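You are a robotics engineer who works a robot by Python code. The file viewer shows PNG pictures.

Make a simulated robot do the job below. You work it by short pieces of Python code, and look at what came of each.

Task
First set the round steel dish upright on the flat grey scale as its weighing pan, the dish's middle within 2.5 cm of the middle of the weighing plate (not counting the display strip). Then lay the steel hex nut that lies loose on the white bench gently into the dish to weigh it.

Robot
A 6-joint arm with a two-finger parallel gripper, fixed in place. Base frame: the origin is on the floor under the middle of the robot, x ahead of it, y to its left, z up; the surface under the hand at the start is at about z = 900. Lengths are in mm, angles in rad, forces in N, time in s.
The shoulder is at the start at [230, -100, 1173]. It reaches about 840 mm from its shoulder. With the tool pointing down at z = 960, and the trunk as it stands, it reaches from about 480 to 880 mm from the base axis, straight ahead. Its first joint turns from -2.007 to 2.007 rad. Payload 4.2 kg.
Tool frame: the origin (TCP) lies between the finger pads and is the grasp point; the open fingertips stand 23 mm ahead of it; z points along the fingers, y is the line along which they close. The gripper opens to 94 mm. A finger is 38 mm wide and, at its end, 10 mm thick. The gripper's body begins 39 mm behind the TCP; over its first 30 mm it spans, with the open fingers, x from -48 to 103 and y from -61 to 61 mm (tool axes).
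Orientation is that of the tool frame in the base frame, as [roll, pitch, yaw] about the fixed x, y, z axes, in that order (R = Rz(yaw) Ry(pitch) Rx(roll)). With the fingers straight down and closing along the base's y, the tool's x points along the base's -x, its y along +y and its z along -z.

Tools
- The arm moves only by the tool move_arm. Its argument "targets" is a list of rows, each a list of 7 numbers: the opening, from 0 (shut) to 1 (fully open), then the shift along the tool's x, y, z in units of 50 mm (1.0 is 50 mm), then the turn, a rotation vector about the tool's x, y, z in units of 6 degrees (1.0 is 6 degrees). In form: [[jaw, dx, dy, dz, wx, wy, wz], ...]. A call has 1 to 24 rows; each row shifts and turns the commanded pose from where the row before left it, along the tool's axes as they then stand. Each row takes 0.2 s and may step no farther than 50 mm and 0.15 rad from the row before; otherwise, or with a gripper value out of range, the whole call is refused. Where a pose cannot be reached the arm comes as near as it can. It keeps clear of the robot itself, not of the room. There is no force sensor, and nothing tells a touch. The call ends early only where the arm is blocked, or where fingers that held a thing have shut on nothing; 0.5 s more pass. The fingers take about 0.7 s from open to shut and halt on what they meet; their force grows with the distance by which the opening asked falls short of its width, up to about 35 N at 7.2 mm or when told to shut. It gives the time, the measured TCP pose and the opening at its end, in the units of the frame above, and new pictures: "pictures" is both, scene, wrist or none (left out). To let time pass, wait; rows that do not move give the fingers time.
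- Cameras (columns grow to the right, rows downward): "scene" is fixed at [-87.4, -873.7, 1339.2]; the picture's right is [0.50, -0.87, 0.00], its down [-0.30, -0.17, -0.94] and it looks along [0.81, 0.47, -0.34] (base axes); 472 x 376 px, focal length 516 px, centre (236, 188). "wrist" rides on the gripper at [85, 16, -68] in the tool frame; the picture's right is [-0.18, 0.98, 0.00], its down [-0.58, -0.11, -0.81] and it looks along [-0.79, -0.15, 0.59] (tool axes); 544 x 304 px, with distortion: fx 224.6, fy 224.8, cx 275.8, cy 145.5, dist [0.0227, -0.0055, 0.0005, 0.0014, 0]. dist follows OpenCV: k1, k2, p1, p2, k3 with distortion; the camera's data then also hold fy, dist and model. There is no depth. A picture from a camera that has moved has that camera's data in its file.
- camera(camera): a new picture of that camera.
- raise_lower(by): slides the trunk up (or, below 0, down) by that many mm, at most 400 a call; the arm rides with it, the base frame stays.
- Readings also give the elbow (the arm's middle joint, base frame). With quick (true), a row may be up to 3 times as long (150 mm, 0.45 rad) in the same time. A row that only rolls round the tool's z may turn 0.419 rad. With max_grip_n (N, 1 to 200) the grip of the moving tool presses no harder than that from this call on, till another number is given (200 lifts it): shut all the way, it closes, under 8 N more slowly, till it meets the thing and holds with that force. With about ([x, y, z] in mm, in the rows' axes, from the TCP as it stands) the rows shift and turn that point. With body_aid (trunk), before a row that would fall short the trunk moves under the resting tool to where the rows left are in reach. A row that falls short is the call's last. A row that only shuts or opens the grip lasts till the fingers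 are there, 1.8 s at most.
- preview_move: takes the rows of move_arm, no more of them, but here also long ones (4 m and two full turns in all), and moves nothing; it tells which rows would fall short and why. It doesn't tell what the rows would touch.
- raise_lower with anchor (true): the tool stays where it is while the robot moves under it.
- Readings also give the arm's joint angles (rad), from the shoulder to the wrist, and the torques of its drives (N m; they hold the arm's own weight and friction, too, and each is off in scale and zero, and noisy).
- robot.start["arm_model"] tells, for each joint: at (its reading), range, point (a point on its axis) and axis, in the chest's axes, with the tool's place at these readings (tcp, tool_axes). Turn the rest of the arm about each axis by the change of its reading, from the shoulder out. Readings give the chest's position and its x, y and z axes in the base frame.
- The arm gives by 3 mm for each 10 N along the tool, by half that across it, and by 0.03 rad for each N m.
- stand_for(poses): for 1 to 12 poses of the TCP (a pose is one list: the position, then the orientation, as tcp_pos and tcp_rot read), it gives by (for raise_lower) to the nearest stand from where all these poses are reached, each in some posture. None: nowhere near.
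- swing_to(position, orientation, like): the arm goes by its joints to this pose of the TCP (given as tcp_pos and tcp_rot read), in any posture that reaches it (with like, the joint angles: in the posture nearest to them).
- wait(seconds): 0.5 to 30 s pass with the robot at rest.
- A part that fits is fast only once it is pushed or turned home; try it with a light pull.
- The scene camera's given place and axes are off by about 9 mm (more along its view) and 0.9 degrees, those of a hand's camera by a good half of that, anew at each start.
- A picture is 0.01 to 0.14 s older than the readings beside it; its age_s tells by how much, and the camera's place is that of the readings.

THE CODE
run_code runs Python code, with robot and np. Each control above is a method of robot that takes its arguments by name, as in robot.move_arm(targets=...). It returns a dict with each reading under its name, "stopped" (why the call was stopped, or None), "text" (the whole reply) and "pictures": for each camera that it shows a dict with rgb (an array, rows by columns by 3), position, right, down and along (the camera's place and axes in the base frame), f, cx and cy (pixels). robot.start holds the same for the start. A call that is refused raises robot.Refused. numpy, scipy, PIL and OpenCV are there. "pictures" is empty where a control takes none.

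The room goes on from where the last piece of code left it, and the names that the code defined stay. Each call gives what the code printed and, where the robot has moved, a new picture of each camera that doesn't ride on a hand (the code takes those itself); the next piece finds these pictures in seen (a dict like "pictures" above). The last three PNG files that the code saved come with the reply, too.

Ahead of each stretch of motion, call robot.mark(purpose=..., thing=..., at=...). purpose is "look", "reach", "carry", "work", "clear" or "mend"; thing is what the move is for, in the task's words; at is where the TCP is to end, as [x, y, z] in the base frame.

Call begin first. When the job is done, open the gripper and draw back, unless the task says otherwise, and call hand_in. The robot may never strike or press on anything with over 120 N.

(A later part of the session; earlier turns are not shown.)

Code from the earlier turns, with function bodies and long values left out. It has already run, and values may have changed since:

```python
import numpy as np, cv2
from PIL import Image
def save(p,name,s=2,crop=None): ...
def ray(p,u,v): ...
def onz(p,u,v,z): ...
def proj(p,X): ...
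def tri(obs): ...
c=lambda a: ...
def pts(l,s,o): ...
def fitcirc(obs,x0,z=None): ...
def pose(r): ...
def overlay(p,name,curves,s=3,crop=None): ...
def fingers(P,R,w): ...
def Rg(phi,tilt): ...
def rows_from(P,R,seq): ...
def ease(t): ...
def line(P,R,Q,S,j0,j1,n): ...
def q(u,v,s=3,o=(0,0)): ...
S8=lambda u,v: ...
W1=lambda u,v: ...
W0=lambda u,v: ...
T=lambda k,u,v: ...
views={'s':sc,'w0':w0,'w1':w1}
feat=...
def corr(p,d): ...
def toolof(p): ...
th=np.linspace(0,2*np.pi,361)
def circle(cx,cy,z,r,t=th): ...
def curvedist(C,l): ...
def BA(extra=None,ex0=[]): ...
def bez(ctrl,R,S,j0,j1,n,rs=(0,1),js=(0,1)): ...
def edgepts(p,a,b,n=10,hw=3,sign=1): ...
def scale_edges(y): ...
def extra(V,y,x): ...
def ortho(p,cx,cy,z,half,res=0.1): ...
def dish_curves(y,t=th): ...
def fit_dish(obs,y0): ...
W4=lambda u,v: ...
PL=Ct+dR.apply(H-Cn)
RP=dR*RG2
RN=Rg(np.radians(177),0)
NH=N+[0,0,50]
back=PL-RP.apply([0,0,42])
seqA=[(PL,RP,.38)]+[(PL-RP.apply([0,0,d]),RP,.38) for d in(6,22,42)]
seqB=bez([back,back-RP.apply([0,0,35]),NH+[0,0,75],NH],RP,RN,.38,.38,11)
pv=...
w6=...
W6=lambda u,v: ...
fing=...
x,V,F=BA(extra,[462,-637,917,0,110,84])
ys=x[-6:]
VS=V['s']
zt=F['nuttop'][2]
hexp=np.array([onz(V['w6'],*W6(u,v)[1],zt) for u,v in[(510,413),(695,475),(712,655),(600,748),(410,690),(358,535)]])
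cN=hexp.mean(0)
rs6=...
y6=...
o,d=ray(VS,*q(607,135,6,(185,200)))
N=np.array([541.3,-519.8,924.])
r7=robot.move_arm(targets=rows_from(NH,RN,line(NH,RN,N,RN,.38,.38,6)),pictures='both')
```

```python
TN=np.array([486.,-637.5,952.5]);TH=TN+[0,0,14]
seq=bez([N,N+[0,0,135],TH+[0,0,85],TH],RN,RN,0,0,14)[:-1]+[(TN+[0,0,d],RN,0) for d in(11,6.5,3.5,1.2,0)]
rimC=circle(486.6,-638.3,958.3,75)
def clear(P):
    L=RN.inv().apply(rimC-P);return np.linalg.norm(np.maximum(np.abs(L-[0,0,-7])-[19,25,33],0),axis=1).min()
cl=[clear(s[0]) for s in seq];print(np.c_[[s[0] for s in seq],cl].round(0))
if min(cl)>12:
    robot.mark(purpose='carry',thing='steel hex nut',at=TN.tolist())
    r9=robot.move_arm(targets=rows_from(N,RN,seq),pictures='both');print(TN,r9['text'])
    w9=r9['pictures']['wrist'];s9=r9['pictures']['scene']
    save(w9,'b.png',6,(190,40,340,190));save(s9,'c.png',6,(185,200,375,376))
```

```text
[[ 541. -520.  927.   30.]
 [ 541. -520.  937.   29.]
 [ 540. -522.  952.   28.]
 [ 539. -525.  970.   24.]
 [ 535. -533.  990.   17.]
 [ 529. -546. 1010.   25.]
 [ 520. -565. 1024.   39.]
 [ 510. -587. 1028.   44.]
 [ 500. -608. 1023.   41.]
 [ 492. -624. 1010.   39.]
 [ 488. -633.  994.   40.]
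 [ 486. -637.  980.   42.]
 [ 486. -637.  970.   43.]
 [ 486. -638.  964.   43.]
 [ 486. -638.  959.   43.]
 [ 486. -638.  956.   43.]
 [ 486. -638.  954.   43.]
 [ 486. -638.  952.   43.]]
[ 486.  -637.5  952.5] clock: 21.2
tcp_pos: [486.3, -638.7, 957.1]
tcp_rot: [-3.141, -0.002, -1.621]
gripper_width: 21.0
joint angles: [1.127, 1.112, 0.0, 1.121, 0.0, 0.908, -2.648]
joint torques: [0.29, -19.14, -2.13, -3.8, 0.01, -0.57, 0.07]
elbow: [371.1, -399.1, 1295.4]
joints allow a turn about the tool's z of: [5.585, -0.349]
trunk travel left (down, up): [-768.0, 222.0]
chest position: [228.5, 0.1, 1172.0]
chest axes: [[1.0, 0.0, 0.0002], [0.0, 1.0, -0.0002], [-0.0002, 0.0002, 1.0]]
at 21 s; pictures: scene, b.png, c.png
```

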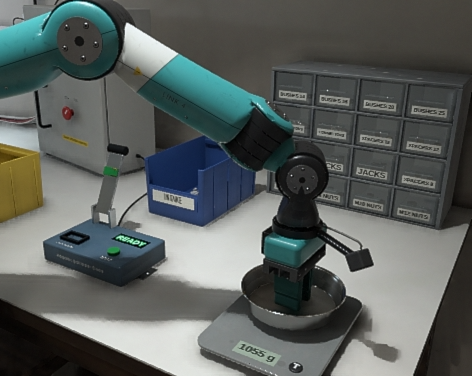

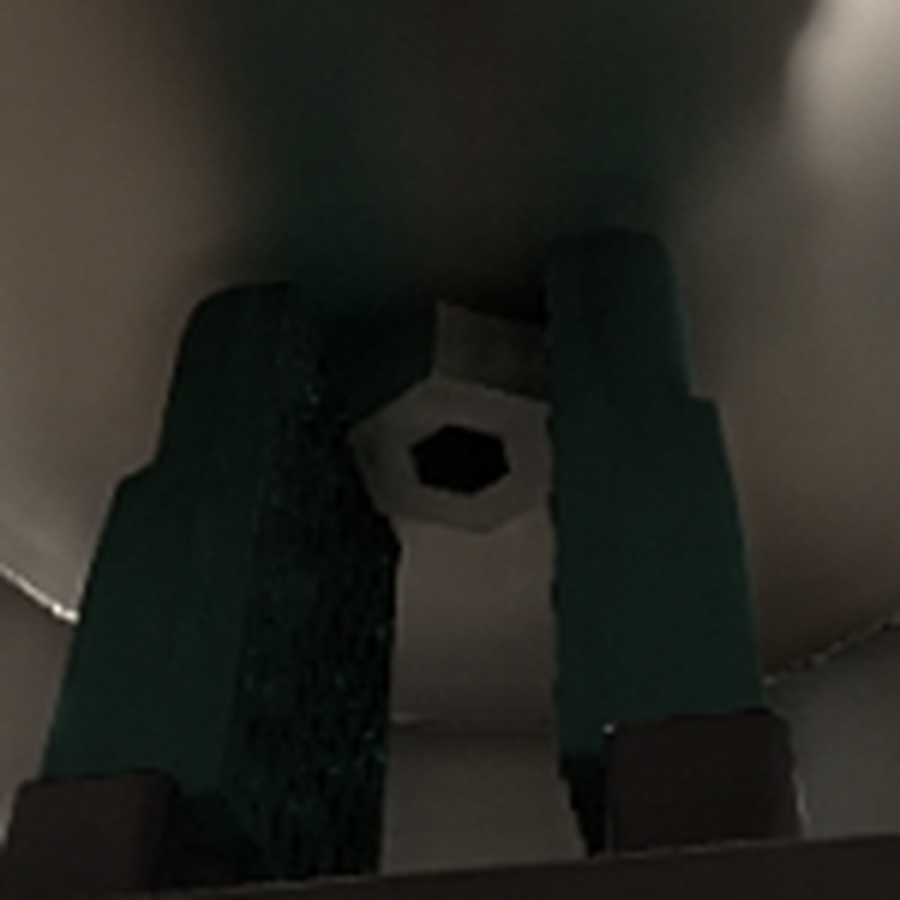

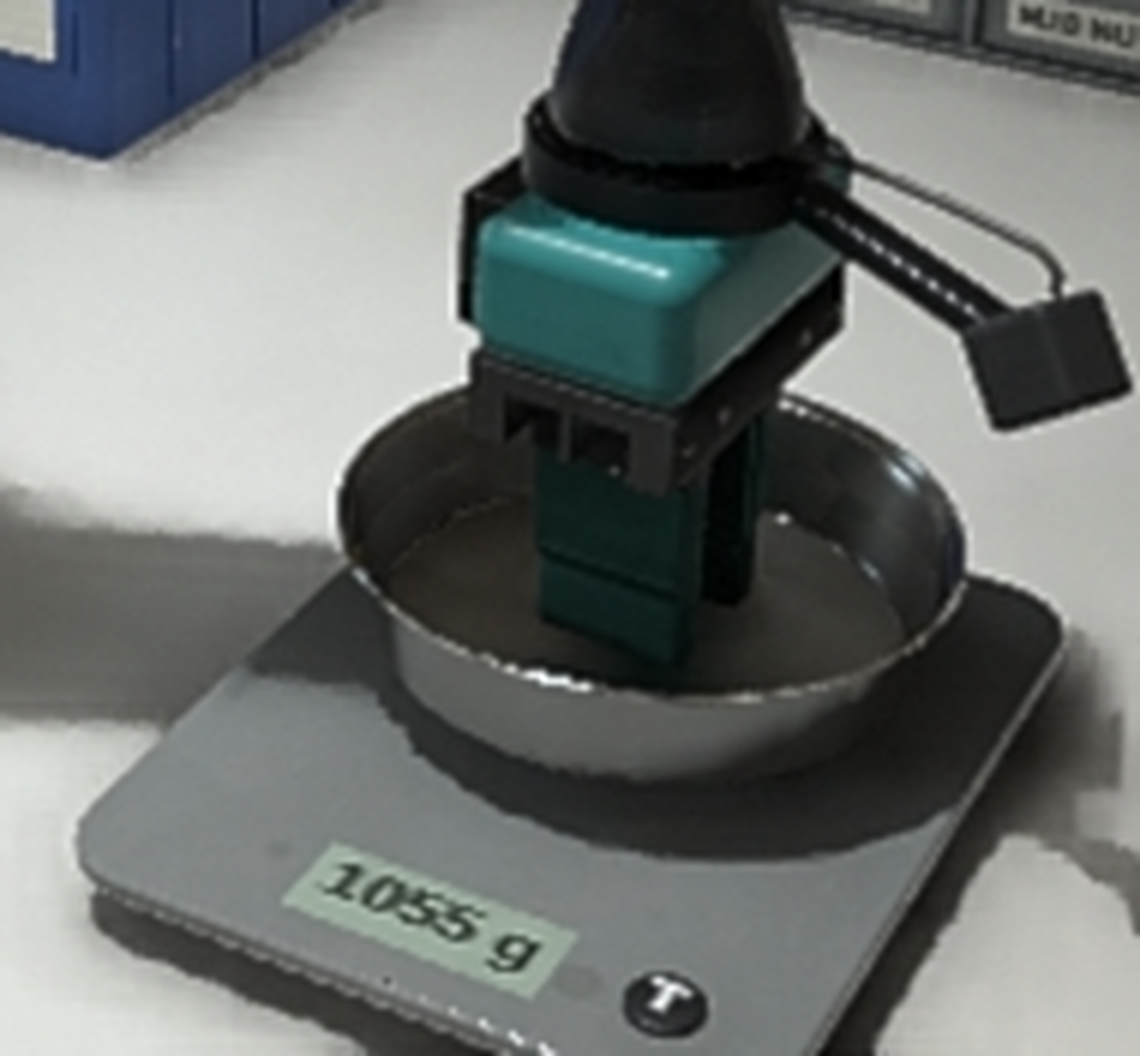

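```python
E=TN+[-10,25,125];U=TN+[0,0,2.3]
robot.mark(purpose='clear',thing='steel hex nut',at=E.tolist())
seq=[(U,RN,0),(U,RN,.42)]+bez([U,U+[0,0,80],E],RN,RN,.42,1,8,js=(.45,1))
r10=robot.move_arm(targets=rows_from(TN,RN,seq),pictures='both');print(E,r10['text'])
w10=r10['pictures']['wrist'];s10=r10['pictures']['scene']
C=dish_curves(np.array([486.6,-638.3,958.3,0,0]),th[::8])
overlay(corr(s10,x[:6]),'c.png',[(C['rim'],'red')]+[(E_[::2],'lime') for E_ in scale_edges(ys).values()],6,(185,200,375,376));save(w10,'b.png',2);save(s10,'a.png',3)
```

```text
[ 476.  -612.5 1077.5] clock: 23.9
tcp_pos: [476.7, -614.5, 1078.3]
tcp_rot: [-3.141, -0.002, -1.621]
gripper_width: 94.2
joint angles: [1.122, 0.836, 0.0, 1.265, 0.002, 1.04, -2.644]
joint torques: [0.37, -21.81, -2.07, -5.83, -0.04, 0.09, 0.05]
elbow: [353.4, -353.8, 1379.9]
joints allow a turn about the tool's z of: [5.585, -0.349]
trunk travel left (down, up): [-768.0, 222.0]
chest position: [228.8, -0.3, 1171.8]
chest axes: [[1.0, 0.0, -0.0001], [0.0, 1.0, 0.0002], [0.0001, -0.0002, 1.0]]
at 24 s; pictures: scene, c.png, b.png, a.png
```

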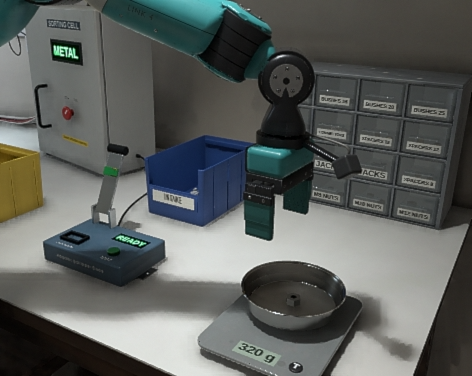

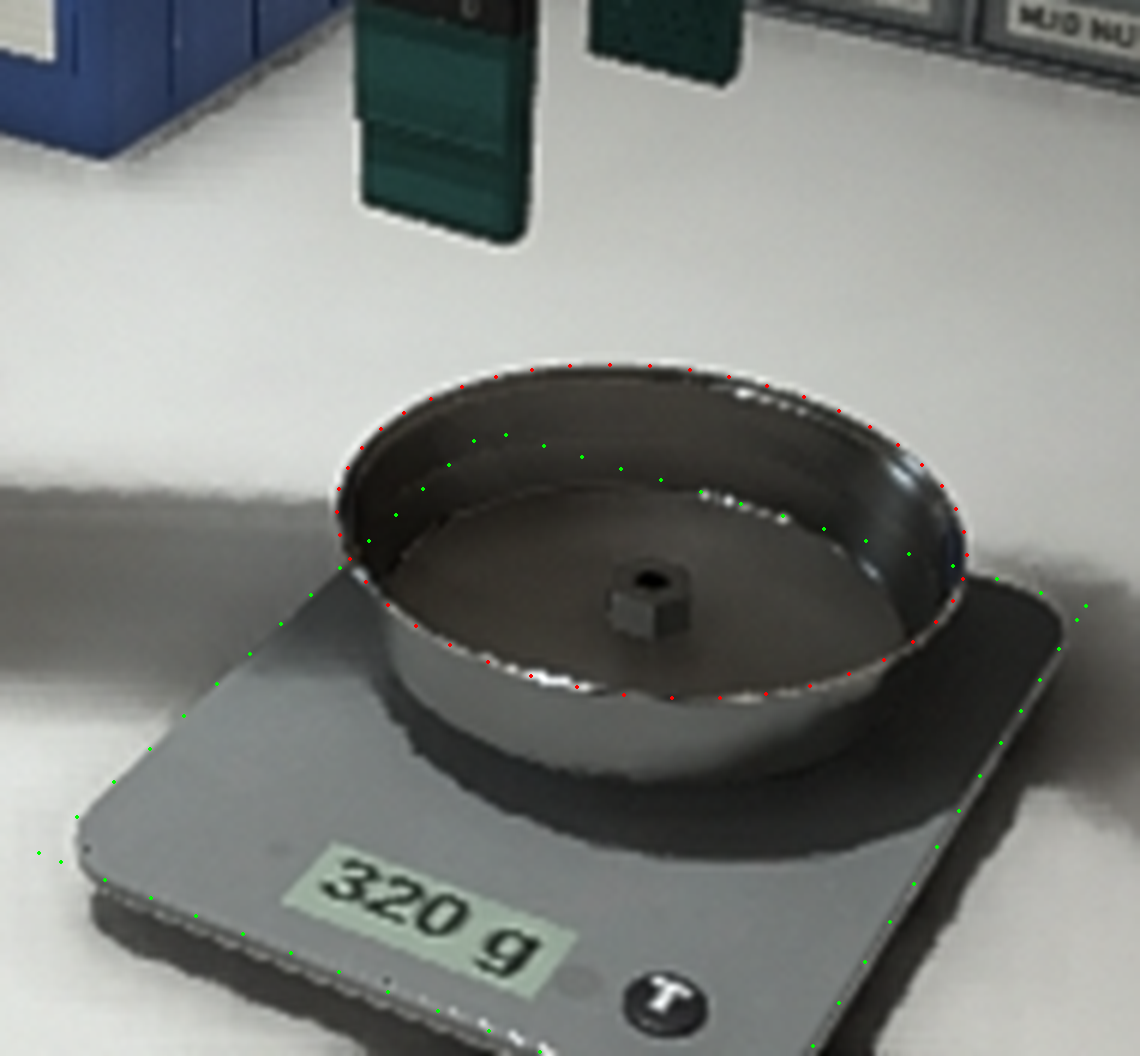

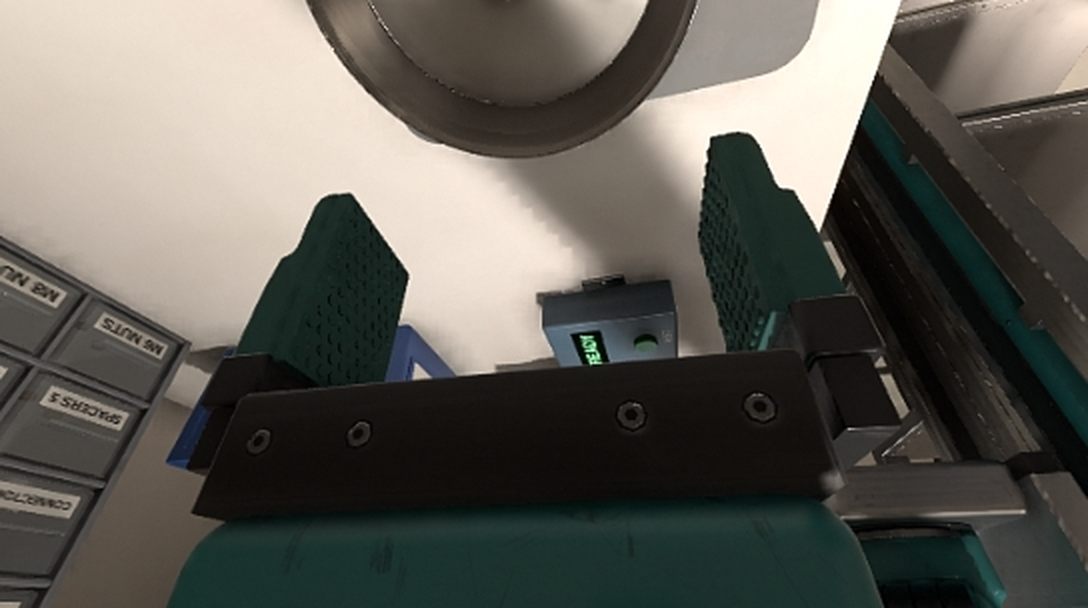

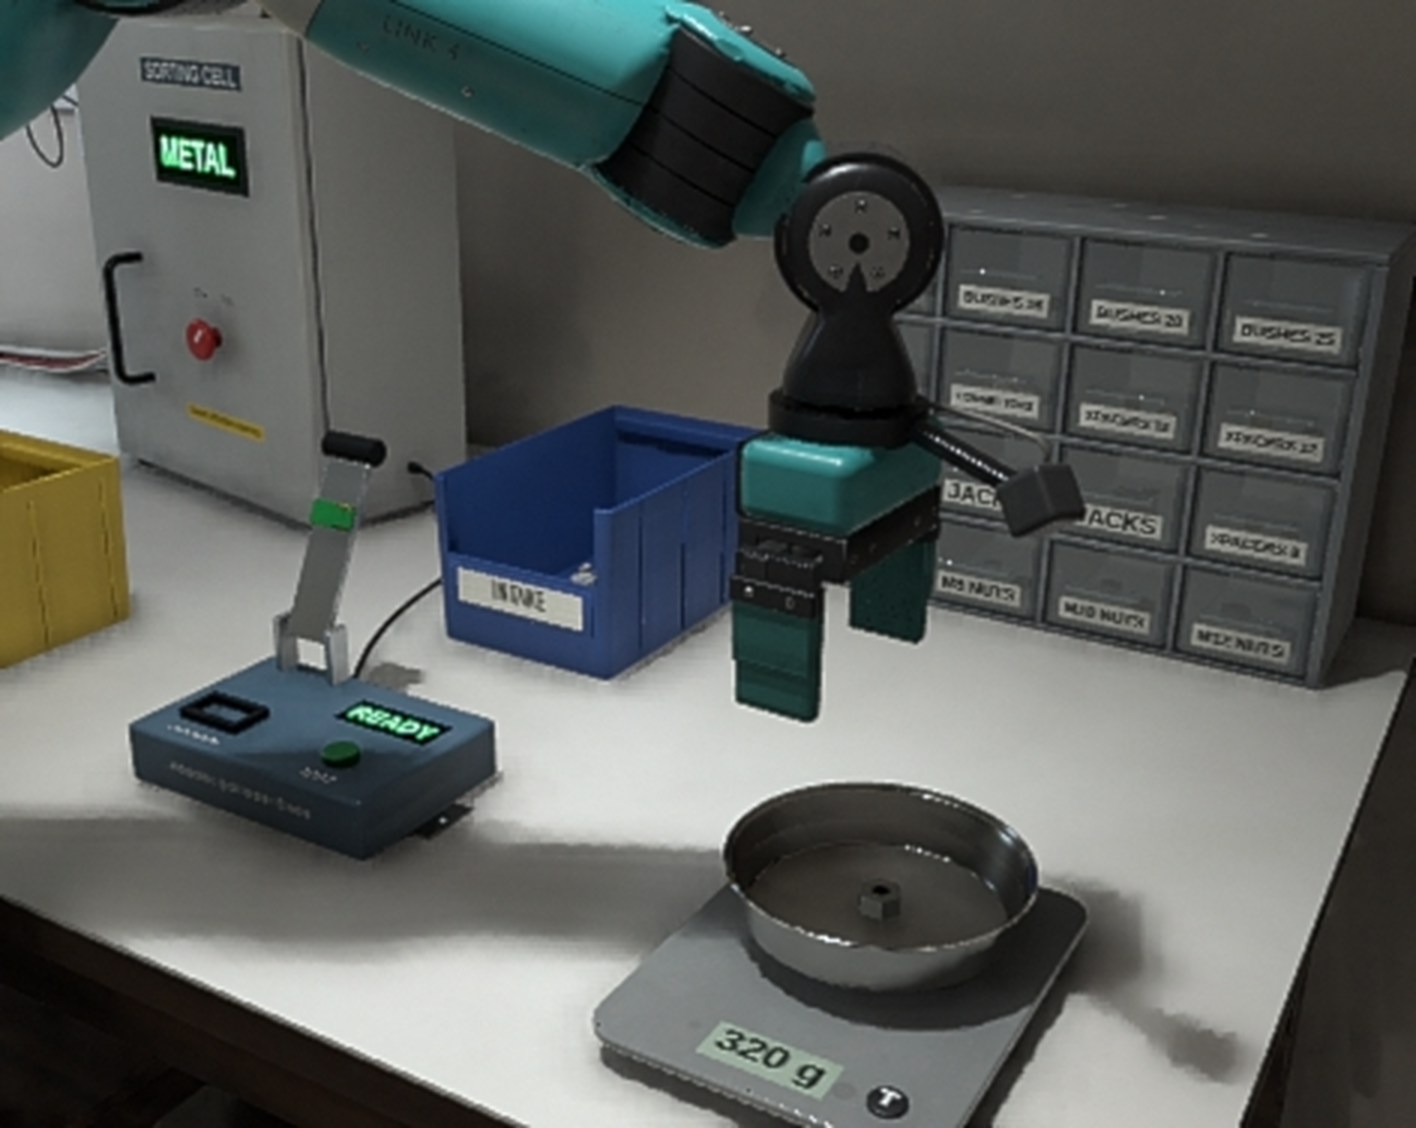

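Request:
hand_in()

```text
Handed in.
```

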